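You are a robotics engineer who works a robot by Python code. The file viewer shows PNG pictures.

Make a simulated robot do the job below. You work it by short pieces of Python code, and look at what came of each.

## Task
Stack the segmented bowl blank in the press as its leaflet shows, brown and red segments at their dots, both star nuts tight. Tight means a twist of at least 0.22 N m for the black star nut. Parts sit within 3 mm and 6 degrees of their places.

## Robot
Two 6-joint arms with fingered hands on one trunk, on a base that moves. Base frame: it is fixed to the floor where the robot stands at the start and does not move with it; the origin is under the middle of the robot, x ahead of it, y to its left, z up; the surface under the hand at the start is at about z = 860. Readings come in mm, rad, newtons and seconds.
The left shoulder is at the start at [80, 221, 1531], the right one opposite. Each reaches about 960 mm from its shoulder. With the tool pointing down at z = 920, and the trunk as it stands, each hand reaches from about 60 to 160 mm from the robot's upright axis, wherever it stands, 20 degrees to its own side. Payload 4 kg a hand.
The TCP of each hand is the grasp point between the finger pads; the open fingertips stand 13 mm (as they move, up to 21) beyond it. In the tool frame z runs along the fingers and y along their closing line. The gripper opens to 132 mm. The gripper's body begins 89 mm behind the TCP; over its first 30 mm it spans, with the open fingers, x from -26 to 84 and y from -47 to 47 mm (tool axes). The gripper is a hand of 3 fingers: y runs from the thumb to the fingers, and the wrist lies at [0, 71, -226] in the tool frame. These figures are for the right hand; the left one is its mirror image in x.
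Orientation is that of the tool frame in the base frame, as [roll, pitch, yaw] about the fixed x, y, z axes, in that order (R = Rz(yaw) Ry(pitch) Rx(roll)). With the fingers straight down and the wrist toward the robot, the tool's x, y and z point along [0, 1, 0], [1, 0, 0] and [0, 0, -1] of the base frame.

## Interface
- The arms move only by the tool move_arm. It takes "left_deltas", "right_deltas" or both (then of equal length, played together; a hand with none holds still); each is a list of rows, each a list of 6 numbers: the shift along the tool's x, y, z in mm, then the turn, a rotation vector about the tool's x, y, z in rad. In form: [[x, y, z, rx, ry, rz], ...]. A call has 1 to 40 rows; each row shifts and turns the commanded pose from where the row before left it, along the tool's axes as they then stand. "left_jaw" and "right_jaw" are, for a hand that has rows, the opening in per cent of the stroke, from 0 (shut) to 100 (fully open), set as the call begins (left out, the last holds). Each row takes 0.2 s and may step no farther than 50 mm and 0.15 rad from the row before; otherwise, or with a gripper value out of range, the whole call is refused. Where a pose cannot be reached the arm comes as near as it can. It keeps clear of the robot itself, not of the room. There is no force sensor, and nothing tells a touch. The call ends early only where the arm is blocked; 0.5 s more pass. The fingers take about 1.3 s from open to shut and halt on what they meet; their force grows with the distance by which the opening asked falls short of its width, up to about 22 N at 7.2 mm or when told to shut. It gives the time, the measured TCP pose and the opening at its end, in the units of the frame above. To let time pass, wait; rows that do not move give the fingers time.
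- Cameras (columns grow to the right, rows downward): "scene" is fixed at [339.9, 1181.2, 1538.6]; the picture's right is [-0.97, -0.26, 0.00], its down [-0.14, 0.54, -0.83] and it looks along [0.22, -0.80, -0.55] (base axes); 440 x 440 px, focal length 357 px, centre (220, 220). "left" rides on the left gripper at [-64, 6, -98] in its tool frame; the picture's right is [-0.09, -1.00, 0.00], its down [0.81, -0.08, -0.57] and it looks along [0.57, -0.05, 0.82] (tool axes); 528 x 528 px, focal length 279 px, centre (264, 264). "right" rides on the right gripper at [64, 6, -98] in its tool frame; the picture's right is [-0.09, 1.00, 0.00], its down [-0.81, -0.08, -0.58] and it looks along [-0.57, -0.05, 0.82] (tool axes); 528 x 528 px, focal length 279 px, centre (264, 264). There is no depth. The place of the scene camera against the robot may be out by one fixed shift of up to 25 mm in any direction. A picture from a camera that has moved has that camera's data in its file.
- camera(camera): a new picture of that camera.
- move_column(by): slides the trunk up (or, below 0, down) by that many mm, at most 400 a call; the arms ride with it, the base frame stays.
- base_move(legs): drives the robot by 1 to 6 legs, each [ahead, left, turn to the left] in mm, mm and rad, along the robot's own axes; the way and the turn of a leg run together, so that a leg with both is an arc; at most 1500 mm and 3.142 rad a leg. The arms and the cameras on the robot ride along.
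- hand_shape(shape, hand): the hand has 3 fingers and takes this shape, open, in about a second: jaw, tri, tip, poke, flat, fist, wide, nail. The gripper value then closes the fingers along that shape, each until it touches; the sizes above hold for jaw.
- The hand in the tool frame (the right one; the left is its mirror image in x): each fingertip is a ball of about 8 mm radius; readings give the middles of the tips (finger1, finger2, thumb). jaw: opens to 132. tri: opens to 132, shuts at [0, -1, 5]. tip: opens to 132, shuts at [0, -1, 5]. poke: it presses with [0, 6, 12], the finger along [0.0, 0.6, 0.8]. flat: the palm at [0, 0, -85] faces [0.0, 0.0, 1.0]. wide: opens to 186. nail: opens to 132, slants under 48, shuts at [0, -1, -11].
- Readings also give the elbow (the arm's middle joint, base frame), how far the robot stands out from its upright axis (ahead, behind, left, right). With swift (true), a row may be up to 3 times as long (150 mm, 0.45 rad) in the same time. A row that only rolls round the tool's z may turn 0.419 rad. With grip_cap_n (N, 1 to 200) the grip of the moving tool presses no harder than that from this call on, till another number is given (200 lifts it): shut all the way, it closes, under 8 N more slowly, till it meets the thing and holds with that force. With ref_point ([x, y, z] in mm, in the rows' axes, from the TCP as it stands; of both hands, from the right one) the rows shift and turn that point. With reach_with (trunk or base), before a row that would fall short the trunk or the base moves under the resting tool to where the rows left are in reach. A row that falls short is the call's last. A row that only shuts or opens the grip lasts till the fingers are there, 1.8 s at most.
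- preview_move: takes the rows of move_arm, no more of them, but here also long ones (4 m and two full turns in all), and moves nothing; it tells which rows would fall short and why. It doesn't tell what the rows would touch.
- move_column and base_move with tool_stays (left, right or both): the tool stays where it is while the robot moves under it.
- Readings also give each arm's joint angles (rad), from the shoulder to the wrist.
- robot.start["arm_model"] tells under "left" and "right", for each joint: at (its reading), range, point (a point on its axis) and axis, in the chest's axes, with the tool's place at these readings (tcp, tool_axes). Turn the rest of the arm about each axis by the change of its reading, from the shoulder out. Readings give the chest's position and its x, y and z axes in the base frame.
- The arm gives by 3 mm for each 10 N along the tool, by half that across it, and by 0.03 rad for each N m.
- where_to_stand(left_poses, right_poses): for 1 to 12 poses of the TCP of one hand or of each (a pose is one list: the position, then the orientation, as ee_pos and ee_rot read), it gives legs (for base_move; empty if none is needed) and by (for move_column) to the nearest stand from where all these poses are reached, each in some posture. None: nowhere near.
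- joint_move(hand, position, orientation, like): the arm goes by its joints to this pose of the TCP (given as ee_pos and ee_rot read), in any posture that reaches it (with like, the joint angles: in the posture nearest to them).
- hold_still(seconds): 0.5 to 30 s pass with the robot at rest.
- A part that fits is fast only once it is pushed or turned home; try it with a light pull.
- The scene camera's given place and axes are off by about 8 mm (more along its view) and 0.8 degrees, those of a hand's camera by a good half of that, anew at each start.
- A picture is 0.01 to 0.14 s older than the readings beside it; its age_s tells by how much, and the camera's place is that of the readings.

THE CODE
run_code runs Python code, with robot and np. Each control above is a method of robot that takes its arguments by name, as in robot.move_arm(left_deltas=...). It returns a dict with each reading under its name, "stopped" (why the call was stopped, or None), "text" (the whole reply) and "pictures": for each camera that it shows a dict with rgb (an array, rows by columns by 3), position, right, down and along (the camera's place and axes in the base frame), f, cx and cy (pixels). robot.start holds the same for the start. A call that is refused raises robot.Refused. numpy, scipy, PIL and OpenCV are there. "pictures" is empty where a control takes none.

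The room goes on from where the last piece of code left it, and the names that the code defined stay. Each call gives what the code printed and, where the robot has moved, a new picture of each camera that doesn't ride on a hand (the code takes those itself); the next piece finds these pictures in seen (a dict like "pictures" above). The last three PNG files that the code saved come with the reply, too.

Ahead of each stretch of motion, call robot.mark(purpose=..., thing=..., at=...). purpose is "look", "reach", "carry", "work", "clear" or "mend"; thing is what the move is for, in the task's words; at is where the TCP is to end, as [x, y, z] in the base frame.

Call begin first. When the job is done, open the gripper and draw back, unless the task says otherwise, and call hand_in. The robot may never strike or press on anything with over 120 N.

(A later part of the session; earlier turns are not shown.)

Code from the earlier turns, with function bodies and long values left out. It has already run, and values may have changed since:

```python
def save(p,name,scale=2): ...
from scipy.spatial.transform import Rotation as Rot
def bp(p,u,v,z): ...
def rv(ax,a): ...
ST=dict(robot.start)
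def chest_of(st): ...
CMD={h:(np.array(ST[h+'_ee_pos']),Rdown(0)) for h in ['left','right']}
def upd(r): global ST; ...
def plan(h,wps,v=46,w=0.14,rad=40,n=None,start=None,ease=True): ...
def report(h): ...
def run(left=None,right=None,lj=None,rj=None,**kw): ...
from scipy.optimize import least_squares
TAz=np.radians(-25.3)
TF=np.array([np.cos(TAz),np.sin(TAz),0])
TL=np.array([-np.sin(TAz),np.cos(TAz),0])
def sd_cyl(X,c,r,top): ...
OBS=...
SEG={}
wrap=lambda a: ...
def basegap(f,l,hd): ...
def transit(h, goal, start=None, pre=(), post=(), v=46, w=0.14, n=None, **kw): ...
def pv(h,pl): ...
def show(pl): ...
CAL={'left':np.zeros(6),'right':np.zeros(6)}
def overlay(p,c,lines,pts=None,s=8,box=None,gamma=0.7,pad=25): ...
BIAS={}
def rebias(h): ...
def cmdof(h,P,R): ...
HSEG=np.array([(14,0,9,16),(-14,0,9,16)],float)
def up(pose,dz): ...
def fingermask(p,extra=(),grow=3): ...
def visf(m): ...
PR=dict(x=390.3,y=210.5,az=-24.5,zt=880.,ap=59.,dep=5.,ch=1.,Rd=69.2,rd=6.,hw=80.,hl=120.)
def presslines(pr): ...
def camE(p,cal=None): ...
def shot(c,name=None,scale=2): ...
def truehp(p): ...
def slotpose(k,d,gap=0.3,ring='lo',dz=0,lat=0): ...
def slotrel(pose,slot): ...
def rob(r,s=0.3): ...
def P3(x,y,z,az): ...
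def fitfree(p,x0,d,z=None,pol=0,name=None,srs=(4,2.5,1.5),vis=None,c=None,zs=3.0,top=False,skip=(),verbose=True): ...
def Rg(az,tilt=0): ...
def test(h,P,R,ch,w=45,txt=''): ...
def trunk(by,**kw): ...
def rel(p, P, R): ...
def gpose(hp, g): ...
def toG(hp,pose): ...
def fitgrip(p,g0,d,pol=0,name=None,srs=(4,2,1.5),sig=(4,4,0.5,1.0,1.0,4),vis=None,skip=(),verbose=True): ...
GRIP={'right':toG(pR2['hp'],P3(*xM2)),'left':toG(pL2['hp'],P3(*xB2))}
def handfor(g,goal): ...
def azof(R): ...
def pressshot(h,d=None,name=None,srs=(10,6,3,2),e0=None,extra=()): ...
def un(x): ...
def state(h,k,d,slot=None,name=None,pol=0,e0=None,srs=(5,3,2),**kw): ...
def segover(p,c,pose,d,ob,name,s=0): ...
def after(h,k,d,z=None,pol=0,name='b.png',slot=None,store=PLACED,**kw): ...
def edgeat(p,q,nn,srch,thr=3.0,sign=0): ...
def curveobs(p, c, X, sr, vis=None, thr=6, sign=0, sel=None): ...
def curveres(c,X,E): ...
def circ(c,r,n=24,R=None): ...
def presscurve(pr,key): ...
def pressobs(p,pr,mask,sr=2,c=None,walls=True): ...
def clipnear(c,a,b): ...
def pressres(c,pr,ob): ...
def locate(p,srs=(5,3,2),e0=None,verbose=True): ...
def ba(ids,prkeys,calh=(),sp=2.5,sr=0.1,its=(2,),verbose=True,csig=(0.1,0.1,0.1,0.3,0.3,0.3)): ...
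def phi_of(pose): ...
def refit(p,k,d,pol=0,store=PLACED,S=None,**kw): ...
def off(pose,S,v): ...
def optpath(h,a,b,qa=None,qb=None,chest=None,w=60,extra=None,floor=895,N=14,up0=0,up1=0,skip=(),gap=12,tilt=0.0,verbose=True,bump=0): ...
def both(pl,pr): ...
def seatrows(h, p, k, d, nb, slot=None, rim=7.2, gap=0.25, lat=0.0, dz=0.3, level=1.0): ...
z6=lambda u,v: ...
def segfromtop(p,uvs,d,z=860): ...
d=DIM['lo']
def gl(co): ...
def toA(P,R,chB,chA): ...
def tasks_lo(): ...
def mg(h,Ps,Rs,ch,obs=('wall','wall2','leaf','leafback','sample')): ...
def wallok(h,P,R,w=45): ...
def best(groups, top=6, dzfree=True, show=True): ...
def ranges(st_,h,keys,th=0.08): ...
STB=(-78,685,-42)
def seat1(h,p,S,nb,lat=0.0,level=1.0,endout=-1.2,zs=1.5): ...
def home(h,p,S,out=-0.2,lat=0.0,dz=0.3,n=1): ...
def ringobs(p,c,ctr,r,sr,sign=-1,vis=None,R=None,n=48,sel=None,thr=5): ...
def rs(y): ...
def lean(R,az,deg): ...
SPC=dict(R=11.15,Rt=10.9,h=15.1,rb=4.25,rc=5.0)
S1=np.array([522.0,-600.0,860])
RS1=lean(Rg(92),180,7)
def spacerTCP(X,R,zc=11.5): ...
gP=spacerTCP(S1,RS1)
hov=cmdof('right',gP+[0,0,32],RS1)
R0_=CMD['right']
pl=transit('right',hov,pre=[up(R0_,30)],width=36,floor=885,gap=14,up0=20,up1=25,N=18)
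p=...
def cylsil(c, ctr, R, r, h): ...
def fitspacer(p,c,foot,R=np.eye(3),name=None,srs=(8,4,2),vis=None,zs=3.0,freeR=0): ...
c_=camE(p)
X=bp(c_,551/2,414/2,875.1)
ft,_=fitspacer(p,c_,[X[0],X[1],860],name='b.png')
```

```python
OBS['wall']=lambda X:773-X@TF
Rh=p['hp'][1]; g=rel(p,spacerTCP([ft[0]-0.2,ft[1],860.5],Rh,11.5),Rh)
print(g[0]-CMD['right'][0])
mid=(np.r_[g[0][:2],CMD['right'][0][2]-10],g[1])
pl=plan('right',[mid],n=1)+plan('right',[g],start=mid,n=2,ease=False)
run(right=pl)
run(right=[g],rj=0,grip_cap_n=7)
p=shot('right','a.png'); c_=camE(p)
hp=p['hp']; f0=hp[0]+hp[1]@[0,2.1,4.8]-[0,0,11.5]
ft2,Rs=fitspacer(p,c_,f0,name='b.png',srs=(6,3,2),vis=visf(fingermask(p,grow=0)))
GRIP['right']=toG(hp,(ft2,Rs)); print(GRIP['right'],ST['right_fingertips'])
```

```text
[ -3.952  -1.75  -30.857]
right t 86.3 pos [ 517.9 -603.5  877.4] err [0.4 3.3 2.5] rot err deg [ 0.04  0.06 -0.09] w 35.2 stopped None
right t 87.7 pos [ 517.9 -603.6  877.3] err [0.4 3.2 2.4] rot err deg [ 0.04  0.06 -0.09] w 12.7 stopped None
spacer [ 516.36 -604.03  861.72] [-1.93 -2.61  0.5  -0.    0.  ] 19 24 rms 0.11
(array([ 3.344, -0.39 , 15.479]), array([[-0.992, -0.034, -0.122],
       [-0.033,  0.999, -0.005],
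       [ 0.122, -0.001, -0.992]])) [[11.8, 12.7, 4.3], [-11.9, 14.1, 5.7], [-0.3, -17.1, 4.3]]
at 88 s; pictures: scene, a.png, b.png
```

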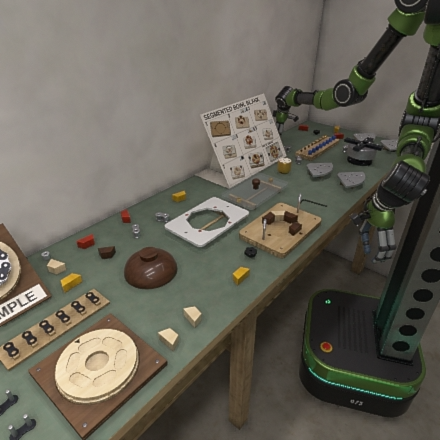

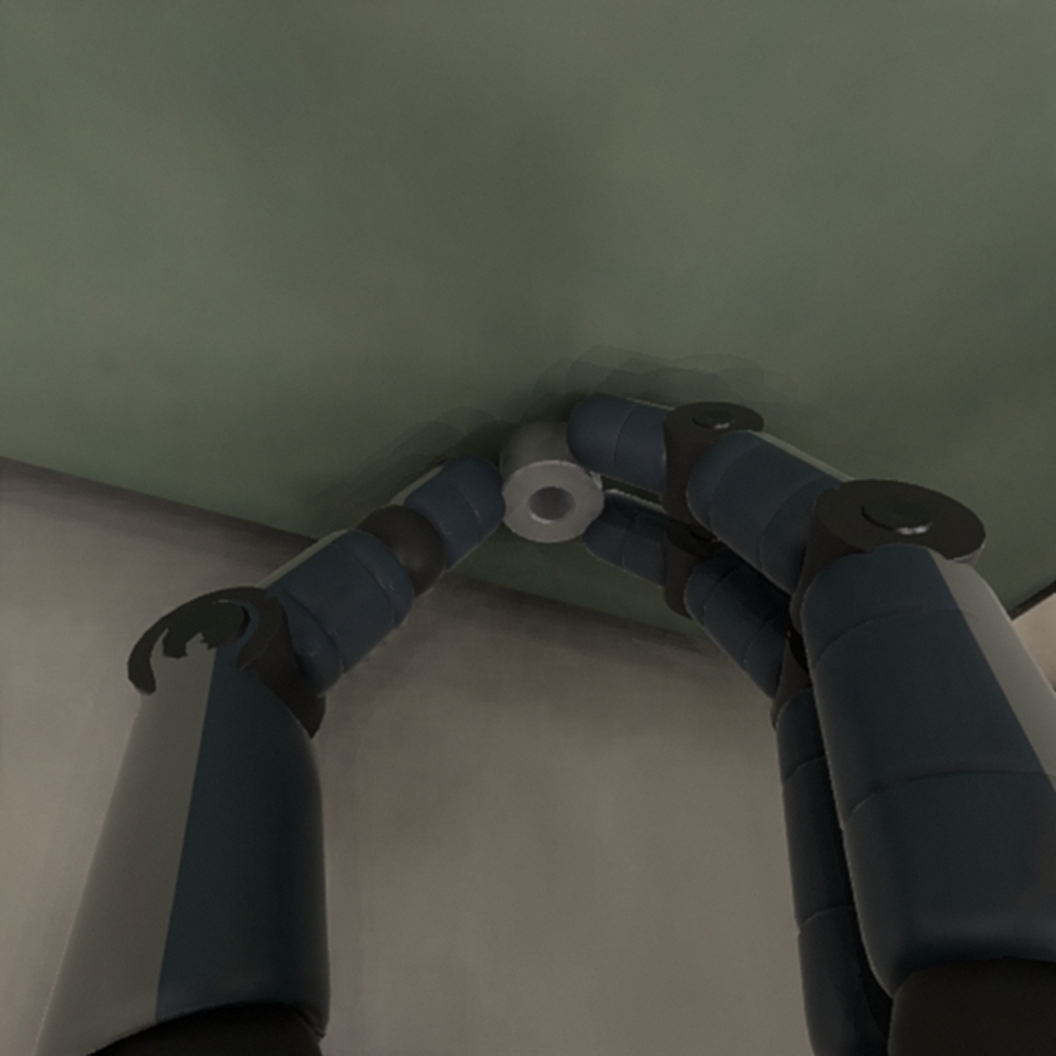

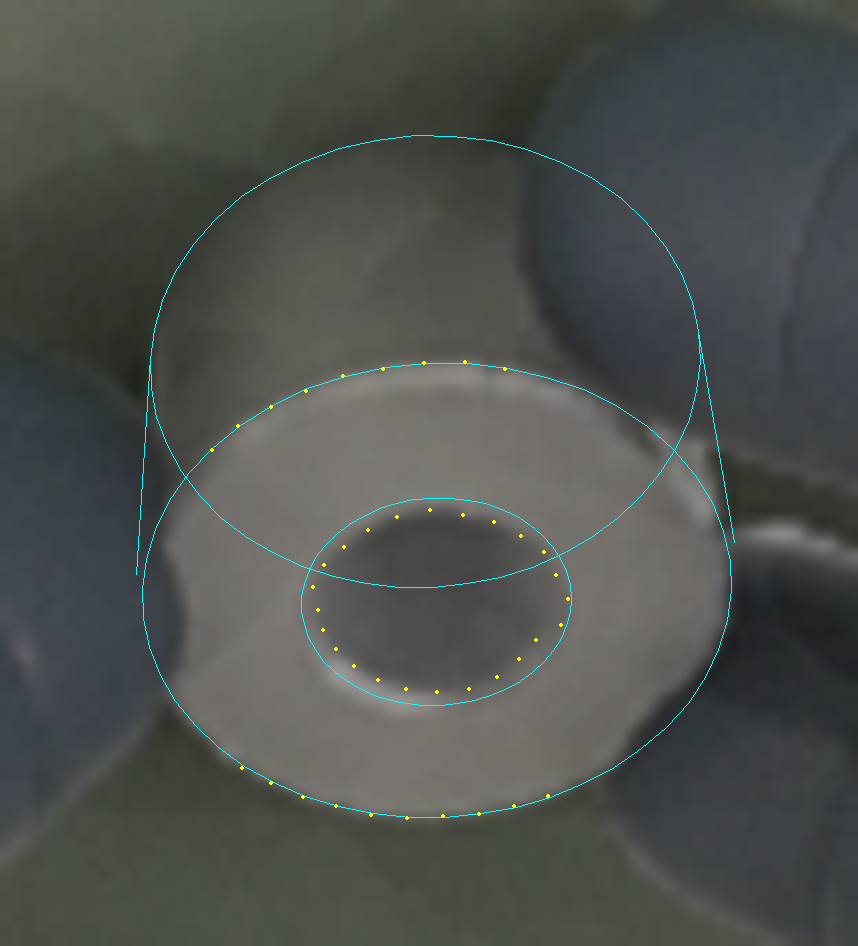

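```python
CAL['right']=CAL['right']+[-2.0,0,0,0,0,0]
c_=camE(p); ft2,Rs=fitspacer(p,c_,ft2+[2,0,0],srs=(4,2),vis=visf(fingermask(p,grow=0))); GRIP['right']=toG(hp,(ft2,Rs)); print(GRIP['right'][0])
R0_=CMD['right']; Wr=(np.array([350,-420,955.]),lean(Rg(100),180,7))
test('right',*Wr,chest_of(ST),18)
pl=transit('right',Wr,pre=[(R0_[0]+[-4,2,28],R0_[1])],width=18,floor=895,gap=14,up0=20,N=10)
show(pl); ok=pv('right',pl)
def leg(to):
    x0,y0,a0=ST['robot x, y, heading']; Pw=to[0]*TF+to[1]*TL; th=wrap(TAz+np.radians(to[2])-a0)
    dv=rv([0,0,1],-a0)@np.r_[Pw[0]-x0,Pw[1]-y0,0]; k=1 if abs(th)<1e-6 else (th/2)/np.sin(th/2); v=rv([0,0,1],-th/2)@dv*k
    gaps=[]
    for t in np.linspace(0.05,1,20):
        kk=1 if abs(th)<1e-6 else np.sin(t*th/2)/(t*th/2); X=np.r_[x0,y0,0]+rv([0,0,1],a0+t*th/2)@v*t*kk
        gaps.append(basegap(X@TF,X@TL,np.degrees(a0+t*th-TAz)))
    print('leg',v[:2].round(),round(th,3),'to',Pw[:2].round(),'min gaps',np.min(gaps,0).round()); return [float(v[0]),float(v[1]),float(th)]
lg=leg(STB)
```

```text
spacer [ 518.25 -603.96  862.08] [-0.11  0.07  0.36 -0.    0.  ] 21 24 rms 0.16
[ 1.422 -0.388 15.35 ]
 right margin 0.5 q [ 0.51 -0.31  0.    2.06 -0.51 -1.22 -2.16] self 0.0 {}
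right clear {'wall': 15, 'floor': -7} margin 0.5 self 0.0 tilt 7.0 zmax 962.0 len 286.0 252.0
[ 514. -605.  897.] az 92 tilt 7
[ 509. -599.  941.] az 92 tilt 6
[ 485. -570.  961.] az 94 tilt 6
[ 455. -536.  962.] az 95 tilt 6
[ 425. -503.  960.] az 96 tilt 6
[ 395. -470.  958.] az 98 tilt 7
[ 365. -436.  956.] az 99 tilt 7
[ 350. -420.  955.] az 100 tilt 7
every row is in reach
leg [-190.  711.] -1.174 to [222. 653.] min gaps [ 45. 172.]
at 88 s; pictures: scene
```

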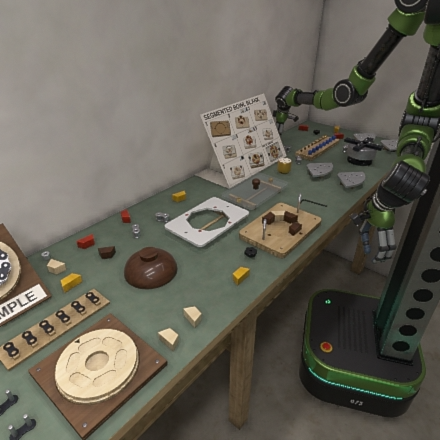

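```python
Wr=(np.array([385,-450,955.]),lean(Rg(98),180,7))
pl=transit('right',Wr,pre=[(R0_[0]+[-4,2,28],R0_[1])],width=18,floor=885,gap=14,up0=15,N=8)
def drive(to):
    lg=leg(to); x0,y0,a0=ST['robot x, y, heading']; r=upd(robot.base_move(legs=[lg])); x1,y1,a1=r['robot x, y, heading']
    M=rv([0,0,1],a1-a0)
    for h in CMD:
        CMD[h]=(np.r_[x1,y1,0]+M@(CMD[h][0]-np.r_[x0,y0,0]),M@CMD[h][1]); BIAS[h]=(M@BIAS[h][0],BIAS[h][1])
    X=np.r_[x1,y1,0]; print('base',r['robot x, y, heading'],'table',(X@TF).round(1),(X@TL).round(1),np.degrees(a1-TAz).round(1),r['stopped']); report('left'); report('right')
if pv('right',pl):
    robot.mark(purpose='carry',thing='spacer',at=[float(x) for x in Wr[0]])
    run(right=pl)
    robot.mark(purpose='reach',thing='pale segment',at=[590.,660.,980.])
    trunk(60)
    drive(STB)
    p=shot('left','a.png'); pr_=shot('right','b.png',1)
```

```text
right clear {'leafback': 30, 'wall': 16, 'floor': 3} margin 0.61 self 47.0 tilt 7.0 zmax 955.0 len 219.0 208.0
every row is in reach
right t 89.8 pos [ 385.5 -446.6  957. ] err [0.5 3.4 2. ] rot err deg [-0.04  0.11  0.05] w 13.6 stopped None
trunk [-1.   1.8 61.2] None [-834.0, 6.0]
left t 91.2 pos [129.9 340.6 983. ] err [-1.9  0.7  2.6] rot err deg [-0.07 -0.1  -0.1 ] w 31.9 stopped None
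right t 91.2 pos [ 385.1 -446.1 1017.7] err [0.1 3.9 2.7] rot err deg [ 0.04 -0.05 -0.  ] w 13.6 stopped None
leg [-190.  711.] -1.174 to [222. 653.] min gaps [ 45. 172.]
base [230.5, 654.8, -1.203] table -71.4 690.5 -43.6 None
left t 95.0 pos [597.7 659.6 984.5] err [-2.5  4.   4.1] rot err deg [-0.18  0.22  0.12] w 31.9 stopped None
right t 95.0 pos [ -43.9  137.8 1018.4] err [1.5 3.1 3.4] rot err deg [0.01 0.1  0.15] w 13.6 stopped None
at 95 s; pictures: scene, a.png, b.png
```

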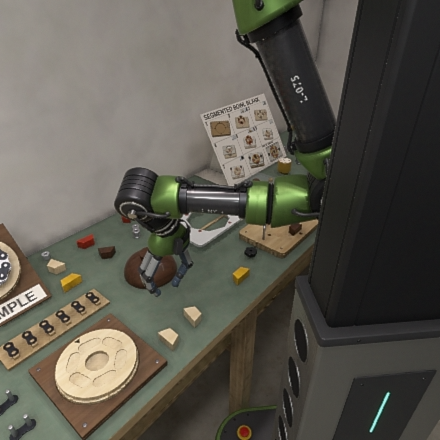

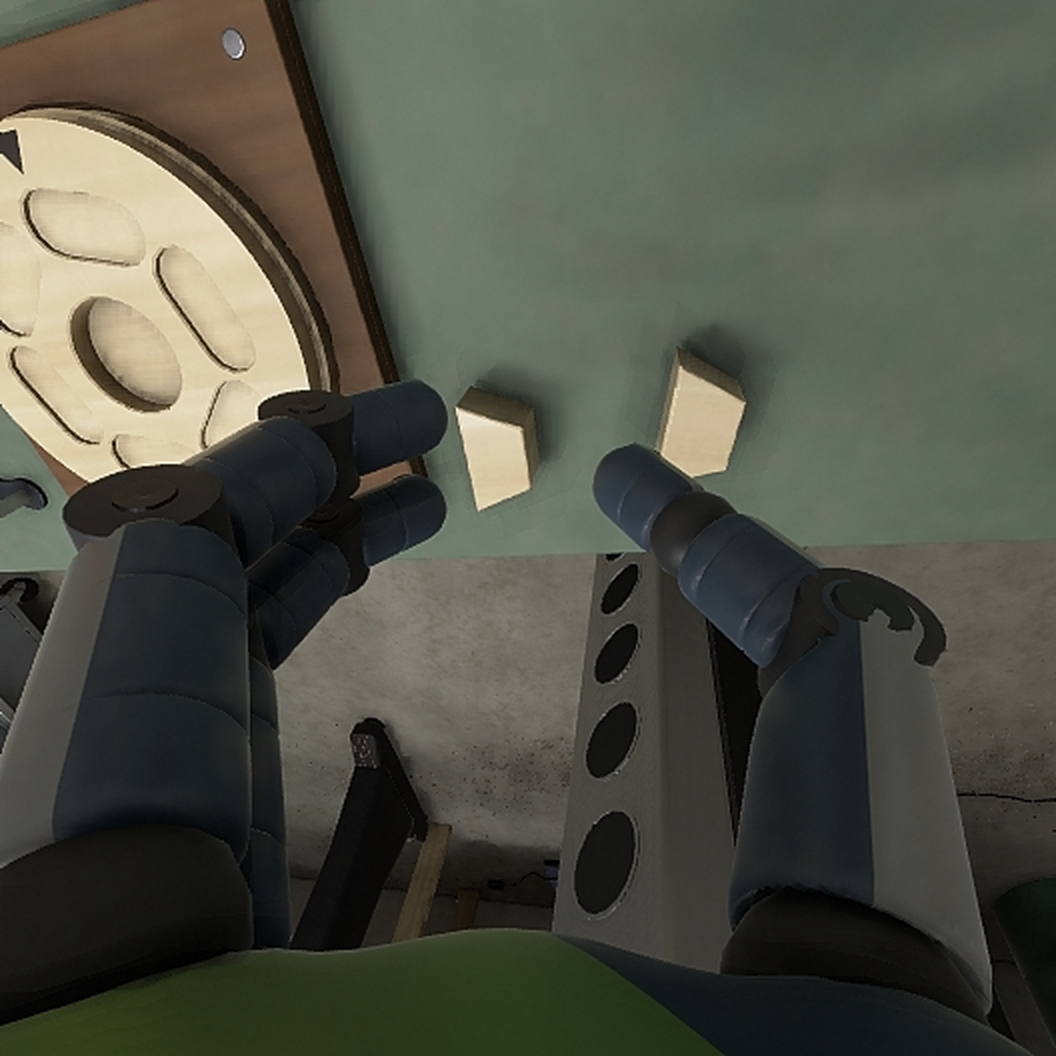

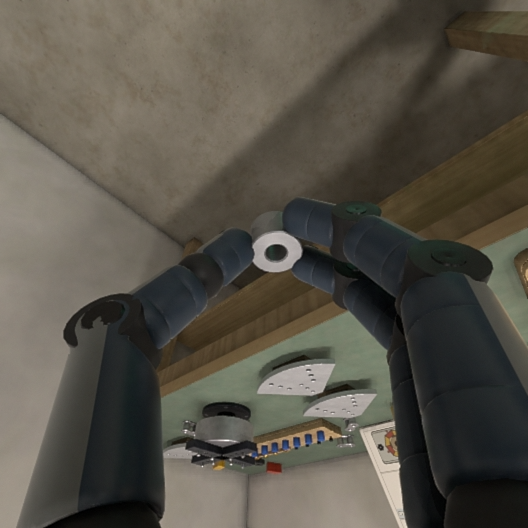

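```python
rebias('left'); rebias('right'); print(BIAS)
xa=segfromtop(p,np.array([(679,362),(656,460),(727,469),(745,403)])/2,d); xb=segfromtop(p,np.array([(456,405),(478,510),(529,488),(524,427)])/2,d); print(xa,xb)
vm=visf(fingermask(p,grow=1))
xa=fitfree(p,xa,d,860,pol=0,name='a.png',vis=vm,srs=(3,2,1.5)); xb=fitfree(p,xb,d,860,name='b.png',vis=vm,srs=(3,2,1.5))
SEG['M2']=xa[[0,1,3]]; SEG['M3']=xb[[0,1,3]]
ch=chest_of(ST)
for k in ('M2','M3'):
    for tl in (0,-7):
        for z in (883,925): test('left',[*SEG[k][:2],z],Rg(SEG[k][2],tl),ch,45,f'{k} {tl} {z}')
for k in (1,2,3,5):
    for tl in (0,-7):
        Sx=slotpose(k,d,0); print(k,tl,mg('left',[Sx[0]+[0,0,z] for z in (23,60,90)],[Rg(PR['az']+45*k,tl)]*3,ch).round(2))
```

```text
{'left': (array([ 2.121, -3.173, -4.082]), array([[ 1.   ,  0.002, -0.002],
       [-0.002,  1.   , -0.002],
       [ 0.002,  0.002,  1.   ]])), 'right': (array([-2.752, -1.97 , -3.404]), array([[ 1.   , -0.   , -0.001],
       [ 0.   ,  1.   , -0.001],
       [ 0.001,  0.001,  1.   ]]))}
[549.706 629.66   39.724] [576.89  707.301  62.746]
seg [547.35 631.1  860.58  52.03] {'67': (0.01, 15), 'i47': (0.31, 14), '01': (0.03, 25), '03': (-0.07, 15), 'v3': (-0.52, 5)}
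seg [577.3  706.31 862.36  63.37] {'45': (-0.03, 23), '56': (0.06, 12), 'i67': (-0.56, 12), 'i47': (0.76, 14), '23': (0.09, 13), 'v2': (0.14, 5), '03': (-0.29, 14), 'v0': (0.06, 5)}
M2 0 883 left margin 0.23 q [ 1.37 -0.62  0.    1.87  0.46 -1.78  0.72] self 6.0 {}
M2 0 925 left margin 0.14 q [ 1.36 -0.66  0.    2.02  0.47 -1.87  0.77] self 3.0 {}
M2 -7 883 left margin 0.4 q [ 1.19 -0.67  0.    1.91  0.45 -1.6   0.85] self -33.0 {}
M2 -7 925 left margin 0.31 q [ 1.18 -0.72  0.    2.06  0.45 -1.7   0.9 ] self -38.0 {}
M3 0 883 left margin 0.04 q [ 1.83 -0.5   0.    1.81  0.32 -1.93  0.49] self 82.0 {}
M3 0 925 left margin -0.03 q [ 1.83 -0.53  0.    1.96  0.33 -2.04  0.53] self 85.0 {}
M3 -7 883 left margin 0.12 q [ 1.75 -0.57  0.    1.87  0.3  -1.79  0.55] self 74.0 {}
M3 -7 925 left margin 0.11 q [ 1.75 -0.6   0.    2.01  0.31 -1.89  0.59] self 75.0 {}
1 0 [0.73 0.64 0.57]
1 -7 [0.74 0.64 0.56]
2 0 [0.36 0.32 0.29]
2 -7 [0.28 0.25 0.23]
3 0 [0.74 0.68 0.63]
3 -7 [0.62 0.58 0.54]
5 0 [0.19 0.18 0.09]
5 -7 [0.35 0.22 0.13]
at 95 s; pictures: a.png, b.png
```

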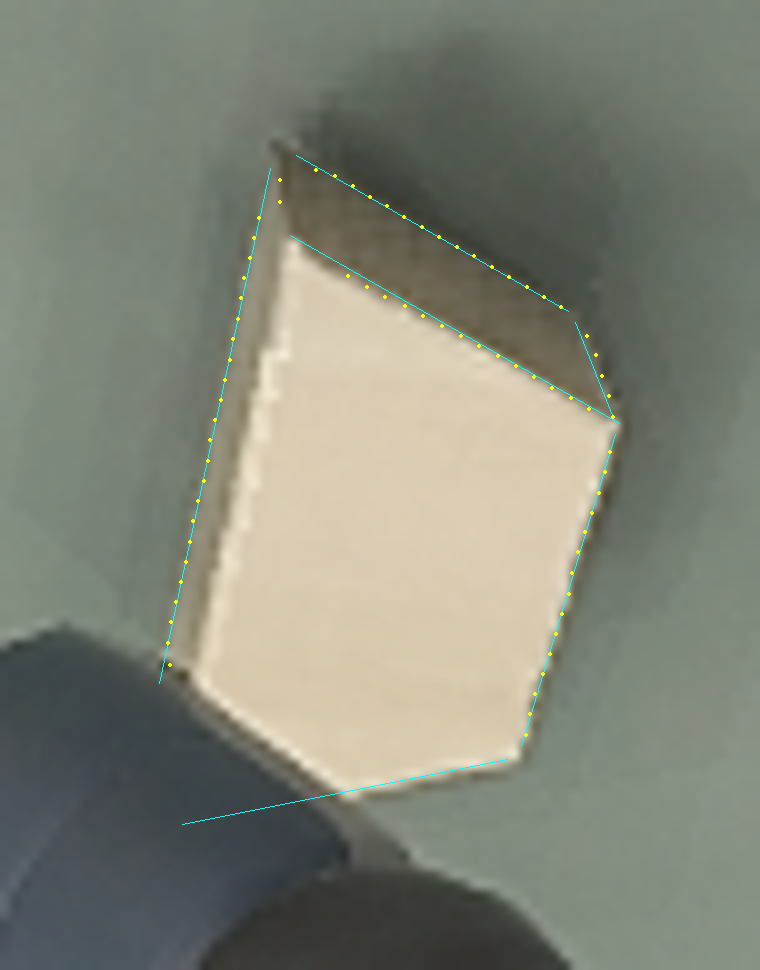

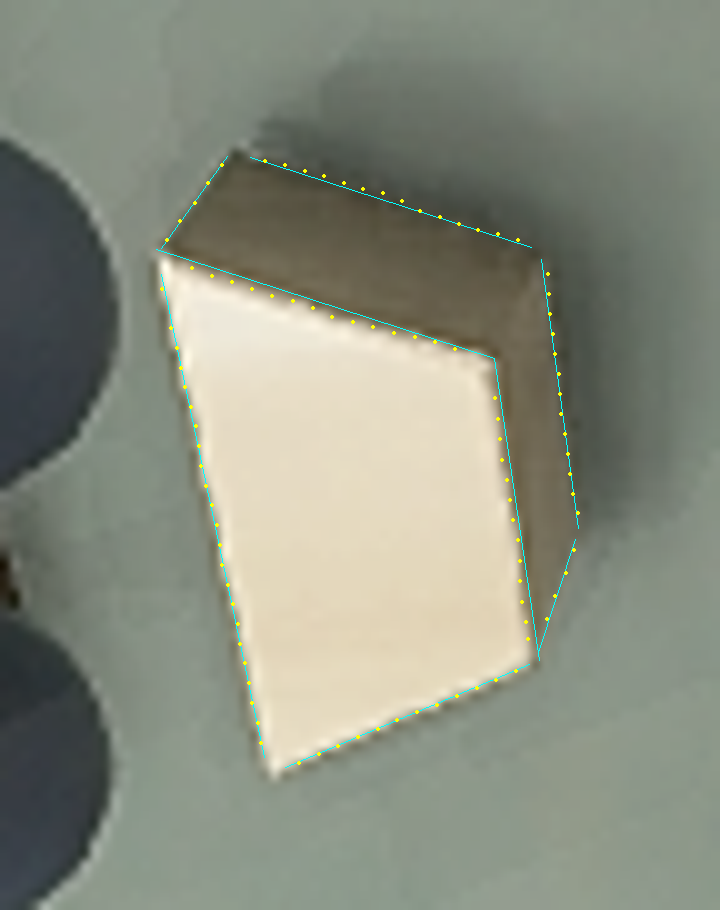

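```python
def pickpose(x,tl=0,hz=None,rev=0):
    # x: [x,y,z,az]
    hz=hz or (23.5 if tl==0 else 22.0); R=Rg(x[3]+rev,tl)
    return np.array([x[0],x[1],x[2]+hz-4.6])-R@[0,0,4.6],R
gp=pickpose([*xa[:2],860.5,xa[3]]); g=rel(p,*gp)
pl=transit('left',up(g,36),post=[g],width=44,floor=885,gap=8,up1=20,N=6,v=30)
show(pl)
if pv('left',pl):
    robot.mark(purpose='reach',thing='pale segment',at=[float(x) for x in gp[0]])
    run(left=pl,lj=33)
    p=shot('left','a.png'); xa=fitfree(p,xa[[0,1,3]],d,860,name='b.png',vis=visf(fingermask(p,grow=1)),srs=(6,3,1.5))
    print(toG(p['hp'],P3(*xa))[0],azof(p['hp'][1][None])-xa[3])
```

```text
left clear {'floor': 18} margin 0.09 self -11.0 tilt 10.0 zmax 980.0 len 88.0 87.0
[592. 651. 972.] az 51 tilt 9
[576. 643. 955.] az 51 tilt 6
[561. 635. 938.] az 51 tilt 3
[550. 628. 917.] az 52 tilt 0
[549. 628. 892.] az 52 tilt 0
[549. 628. 880.] az 52 tilt 0
every row is in reach
left t 97.4 pos [545.5 630.6 884.7] err [-4.   2.7  4.8] rot err deg [ 0.14  0.19 -0.09] w 43.0 stopped None
seg [547.03 631.65 862.02  52.04] {'45': (-0.09, 43), '56': (0.17, 25), '67': (-0.8, 24), 'i47': (0.62, 24), '03': (-0.1, 26), 'v0': (0.65, 8), 'v3': (-0.36, 10)}
[-0.181  0.834 23.479] [-0.054]
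at 97 s; pictures: scene, a.png, b.png
```

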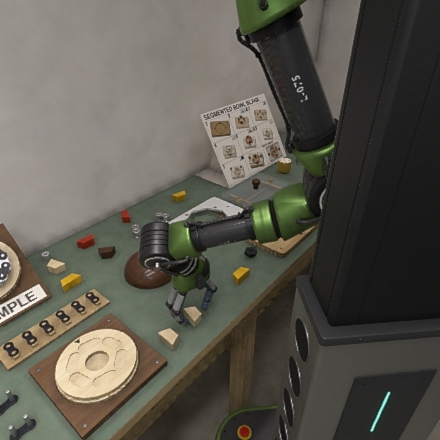

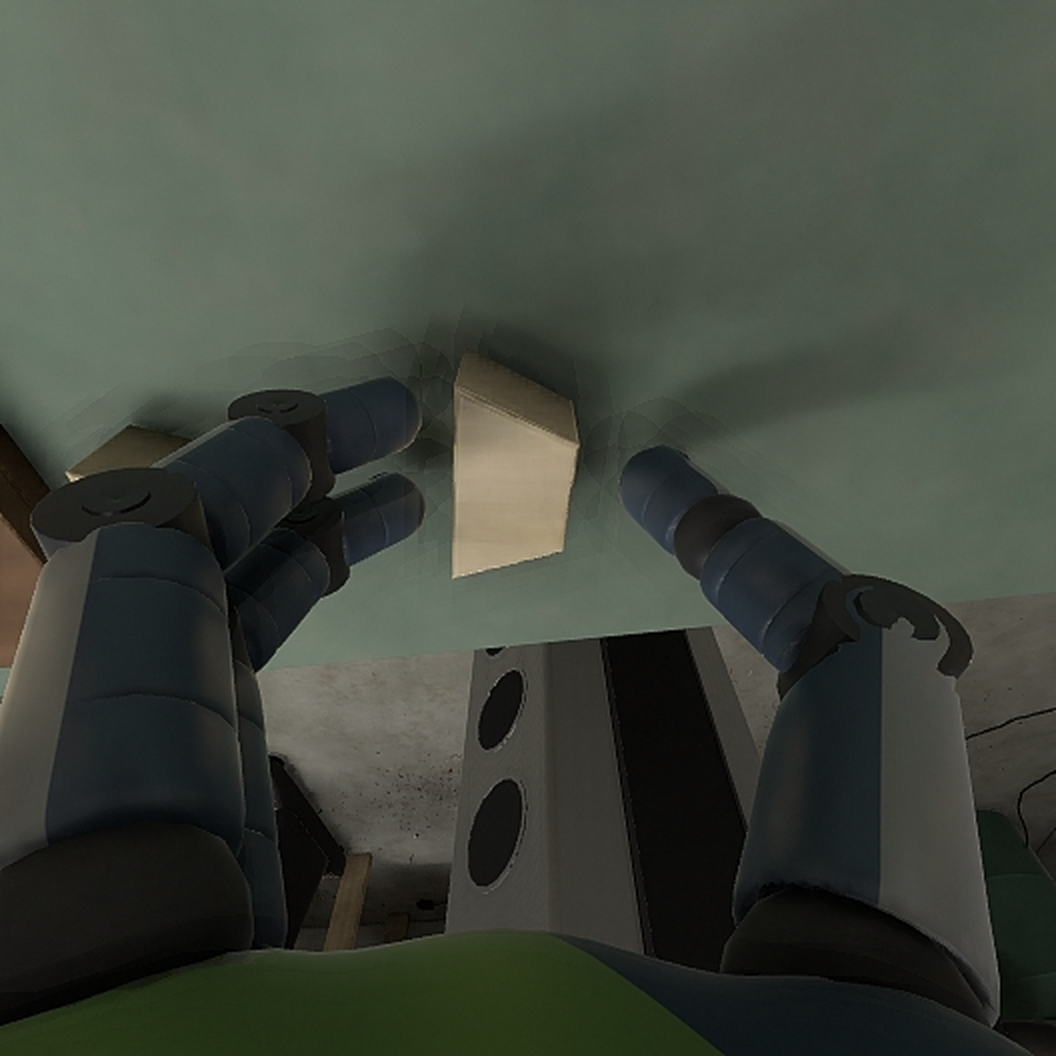

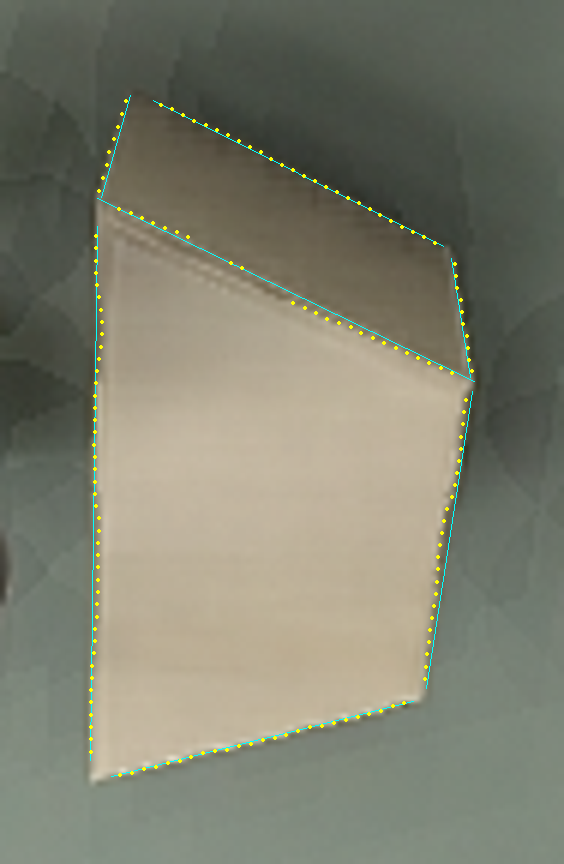

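```python
run(left=[CMD['left']],lj=0,grip_cap_n=10)
g0=toG(p['hp'],P3(*xa)); p=shot('left'); GRIP['left']=fitgrip(p,g0,d,name='b.png',sig=(4,4,0.5,0.5,0.5,4)); print(GRIP['left'][0])
rebias('left')
S=slotpose(1,d,0); hp=handfor(GRIP['left'],off(S,S,(-10,7,38))); g=cmdof('left',*hp)
pl=transit('left',g,pre=[up(CMD['left'],24)],width=23,extra=HSEG,floor=885,gap=18,up0=15,up1=25,N=14)
show(pl)
if pv('left',pl):
    robot.mark(purpose='carry',thing='pale segment',at=[float(x) for x in hp[0]])
    run(left=pl)
    p=pressshot('left',d,'a.png',e0=np.zeros(6),srs=(14,8,4,2))
    GRIP['left']=fitgrip(p,GRIP['left'],d,name='b.png')
    print(slotrel(gpose(truehp(p),GRIP['left']),S))
    overlay(p,camE(p),presslines(PR),s=2,box=(0,0,528,528)).save('a.png')
```

```text
left t 98.8 pos [545.6 631.  884.6] err [-3.9  3.1  4.7] rot err deg [ 0.14  0.19 -0.09] w 21.7 stopped None
grip change [-0.35 -0.3   0.65 -0.35  0.47  0.59] {'45': (-0.02, 43), '56': (0.49, 25), '67': (-1.1, 20), 'i47': (0.19, 25), '03': (-0.26, 26), 'v0': (0.34, 9), 'v3': (-0.52, 10)}
[-0.587  0.35  22.824]
left clear {'rod1': 18, 'bowl': 17, 'press': 23, 'ring': 5, 'floor': -6} margin 0.08 self 2.0 tilt 12.0 zmax 986.0 len 600.0 426.0
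[549. 628. 902.] az 52 tilt 0
[562. 621. 944.] az 57 tilt 2
[596. 604. 966.] az 64 tilt 5
[632. 581. 979.] az 67 tilt 9
[655. 545. 986.] az 66 tilt 12
[647. 502. 986.] az 62 tilt 11
[628. 462. 984.] az 58 tilt 10
[604. 424. 982.] az 54 tilt 8
[578. 388. 979.] az 50 tilt 7
[551. 353. 977.] az 45 tilt 5
[523. 318. 975.] az 40 tilt 4
[494. 284. 972.] az 35 tilt 3
[463. 253. 967.] az 29 tilt 2
[433. 226. 951.] az 23 tilt 1
[427. 221. 930.] az 20 tilt 1
every row is in reach
left t 102.4 pos [425.5 221.7 938.3] err [-1.1  0.9  7.9] rot err deg [-0.14  0.12  0.05] w 21.8 stopped None
locate 51 [-0.54  3.52 -0.5   0.12 -0.06  0.07] n 170 rms 0.17 dotc0 dotc3 screw1 side0 side1 side2 wb5 wt5
grip change [-0.2   0.36 -0.46 -0.74  0.13  0.79] {'45': (-0.32, 43), '56': (0.05, 25), '67': (-0.81, 23), 'i47': (0.15, 32), '03': (-0.1, 12), 'v0': (0.5, 9), 'v3': (-0.16, 10)}
[-9.82  8.74 39.52 -0.91  0.16  0.82]
at 102 s; pictures: scene, b.png, a.png
```

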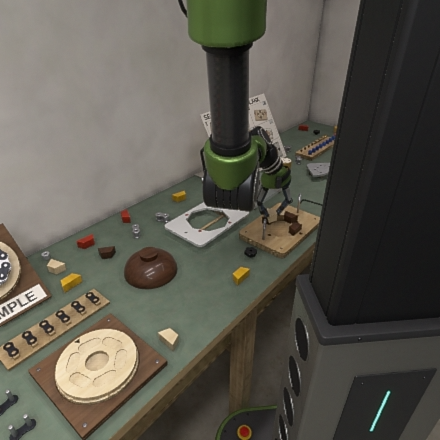

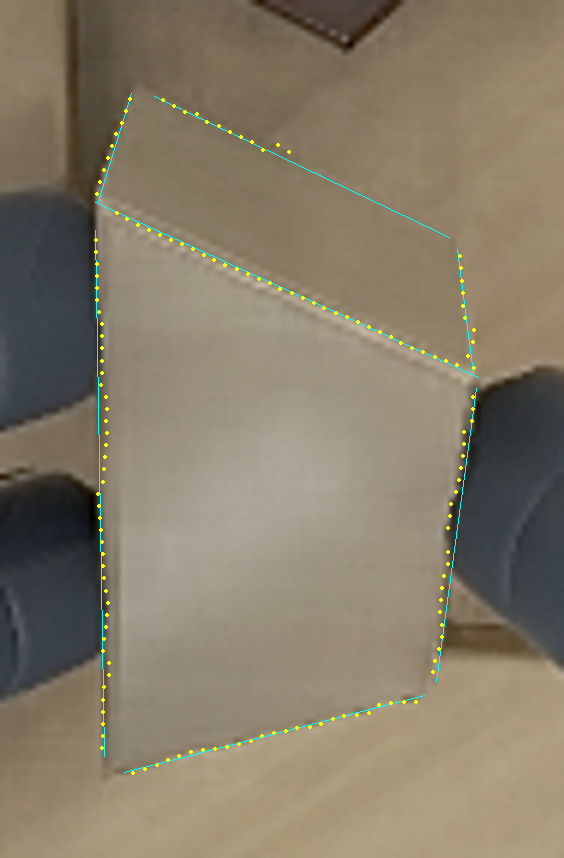

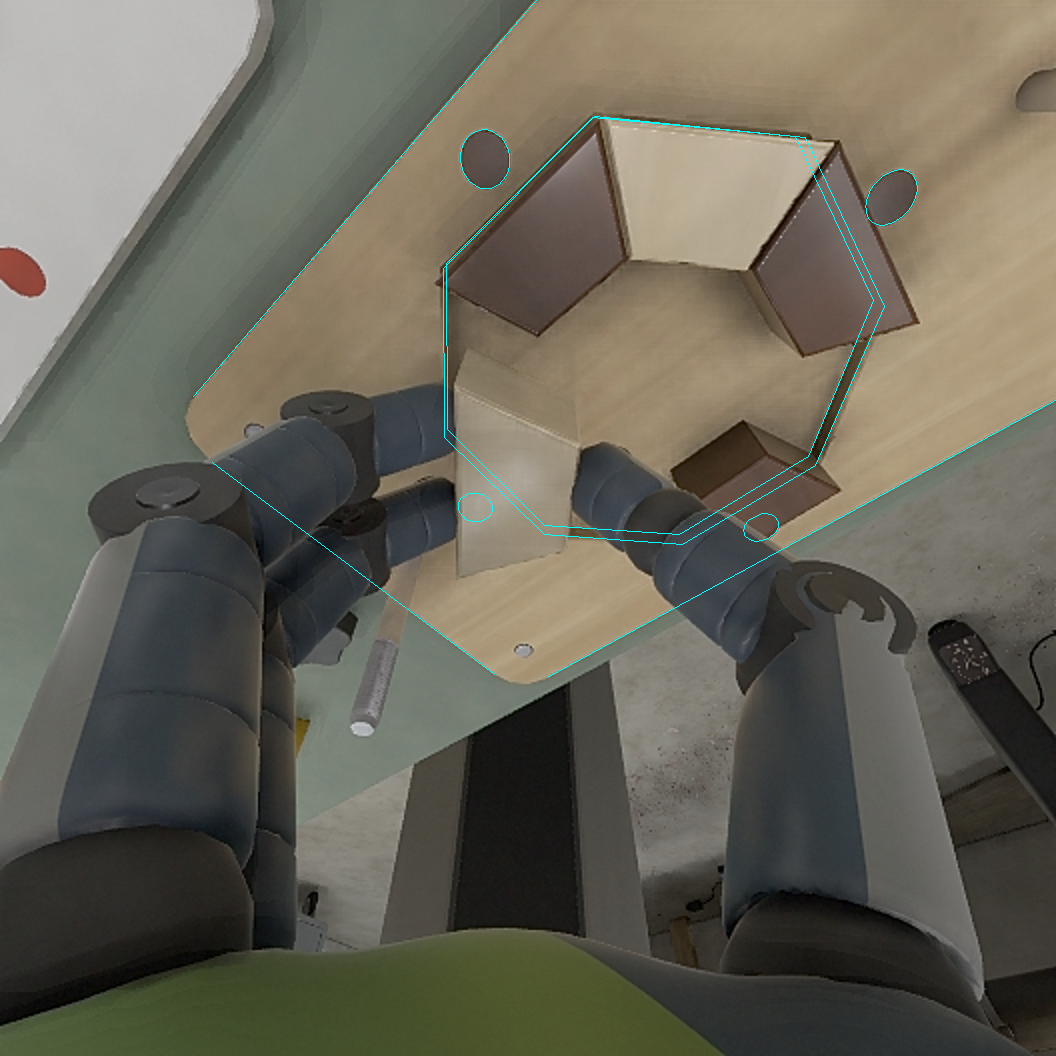

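```python
pl=seat1('left',p,S,-1,lat=0.0,level=0.3,zs=2.0)
run(left=pl)
p=state('left',1,d,name='b.png',sig=(2,2,0.5,0.7,0.7,2)); save(p,'a.png')
```

```text
from [-9.82  8.74 39.52 -0.91  0.16  0.82] rows 7
left t 104.3 pos [435.2 217.3 897.7] err [-2.4  1.4  5.1] rot err deg [-0.15  0.04  0.24] w 21.9 stopped None
locate 52 [-0.91  3.59 -0.09  0.03  0.05 -0.02] n 236 rms 0.25 dotc0 dotc1 dotc3 screw1 side0 side1 side2 wb2 wb3 wb5 wb6 wt0 wt2 wt3 wt5 wt6 wt7
grip change [-0.21  0.19 -0.09  0.69  0.24  0.11] {'45': (-0.08, 43), '56': (0.19, 25), '67': (-0.33, 23), 'i47': (-0.24, 32), 'v0': (0.21, 8), 'v3': (-0.11, 4)}
  in slot 1 out,lat,z,tilts,yaw [-1.86  2.07 -0.67  0.01  0.3   0.25] chest [-0.0001, -0.0016, 1.0]
at 104 s; pictures: scene, b.png, a.png
```

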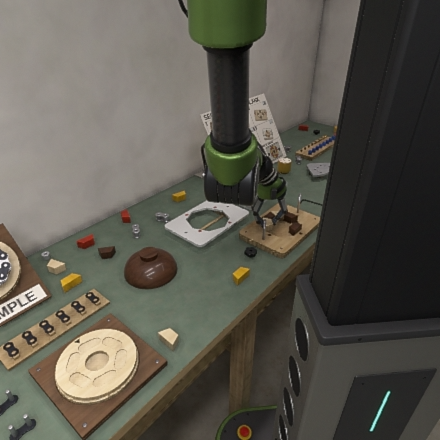

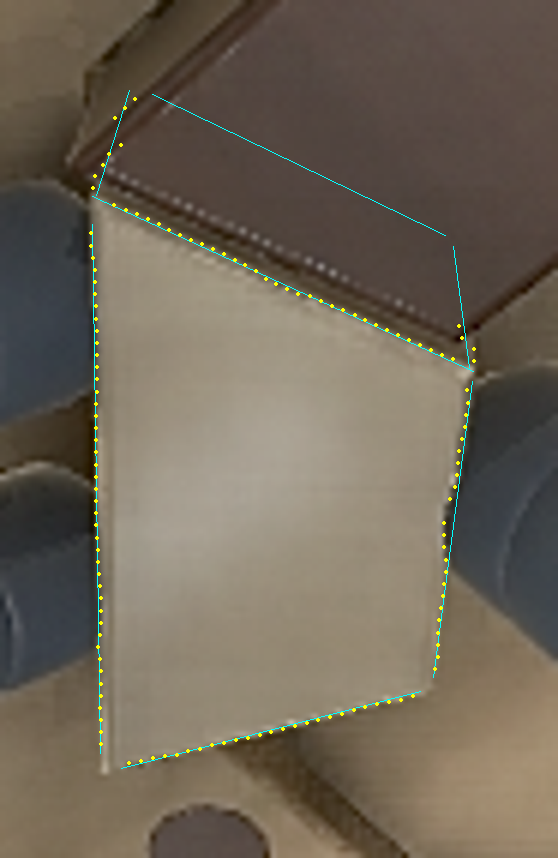

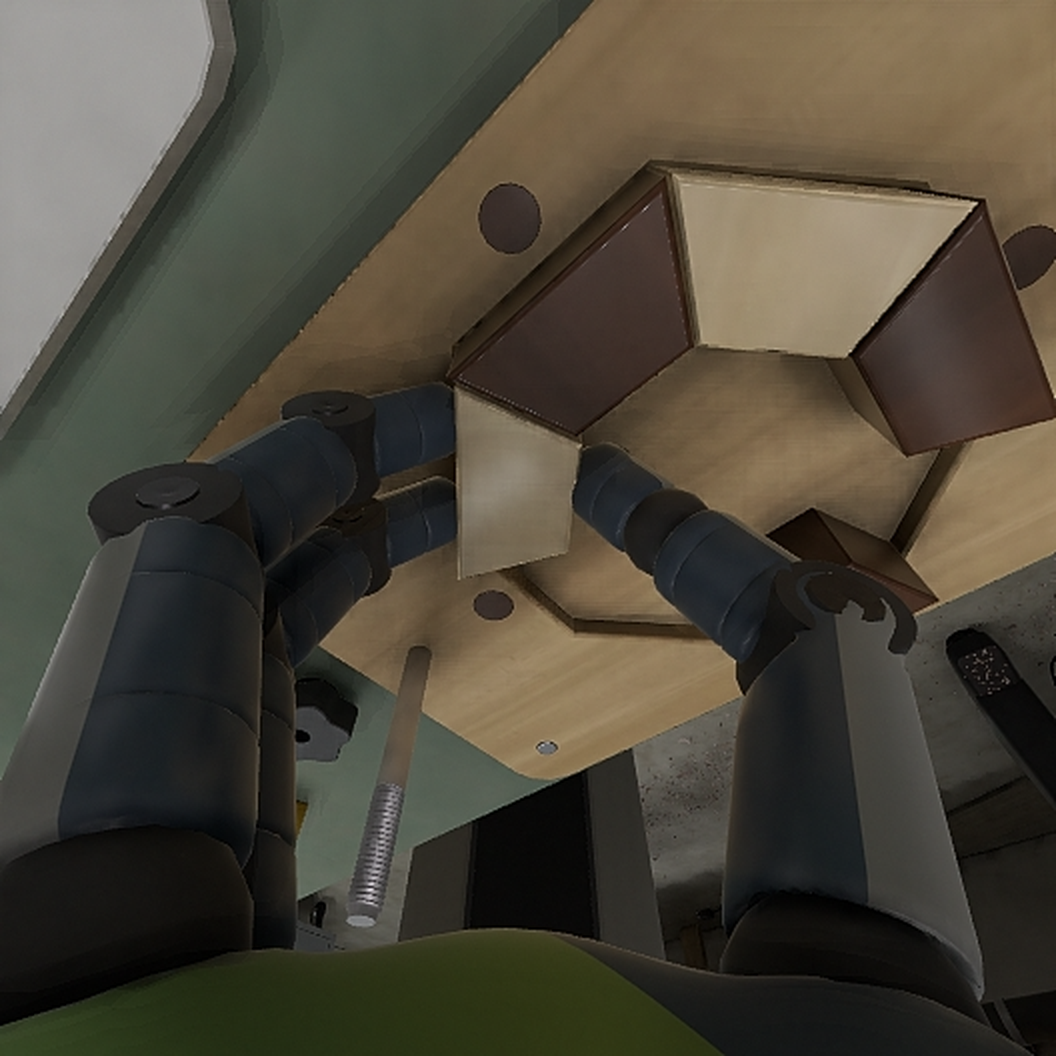

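```python
pl=home('left',p,S,out=-0.15,lat=-0.3,dz=0.1)
run(left=pl)
robot.mark(purpose='clear',thing='pale segment',at=[float(x) for x in pl[-1][0]])
run(left=[pl[-1]],lj=30)
p=after('left',1,d,skip=((0,3),('v',0),('v',3))); refit(p,0,d,name='c.png'); refit(p,7,d); refit(p,6,d); save(p,'a.png')
```

```text
left t 104.8 pos [435.7 217.6 897.1] err [-4.3  3.3  3.7] rot err deg [-0.15  0.04  0.24] w 21.8 stopped None
left t 106.6 pos [437.2 215.7 899.2] err [-2.8  1.4  5.8] rot err deg [-0.15  0.04  0.24] w 38.8 stopped None
locate 53 [-0.7   2.86 -0.05  0.01  0.06 -0.02] n 183 rms 0.17 dotc0 dotc1 dotc3 screw1 side1 side2 wb2 wb3 wb5 wb6 wt2 wt3 wt5 wt7
seg [436.03 220.94 874.89  20.38] {'45': (-0.1, 43), '56': (0.08, 25), '67': (-0.4, 24), 'i47': (-0.05, 31)}
  placed 1 [-0.06  0.09 -0.17  0.    0.    0.14] chest [0.0001, -0.0018, 1.0]
seg [434.4  184.53 875.16 -24.8 ] {'i45': (0.25, 70), '56': (1.88, 14), '67': (0.08, 33), '47': (-0.1, 37), '01': (-0.11, 56), 'v1': (1.49, 6), 'v0': (-0.78, 6)}
  placed 0 [-0.12 -0.46  0.1   0.    0.   -0.04]
seg [408.11 161.01 875.11 -70.3 ] {'i56': (0.1, 36), '67': (-0.01, 33), '47': (-0.01, 44), '01': (-0.03, 57), 'v0': (-0.24, 17), '12': (-0.48, 4), 'v2': (-0.73, 5)}
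  placed 7 [-0.57  0.06  0.05  0.    0.   -0.54]
seg [ 372.34  161.99  875.23 -114.34] {'45': (0.06, 40), 'i56': (0.74, 47), 'i67': (-0.47, 24), '47': (-0.16, 33), 'v1': (0.79, 17), '23': (-0.06, 14), 'v3': (0.28, 15)}
  placed 6 [-0.13  0.02  0.17  0.    0.    0.42]
at 107 s; pictures: scene, b.png, c.png, a.png
```

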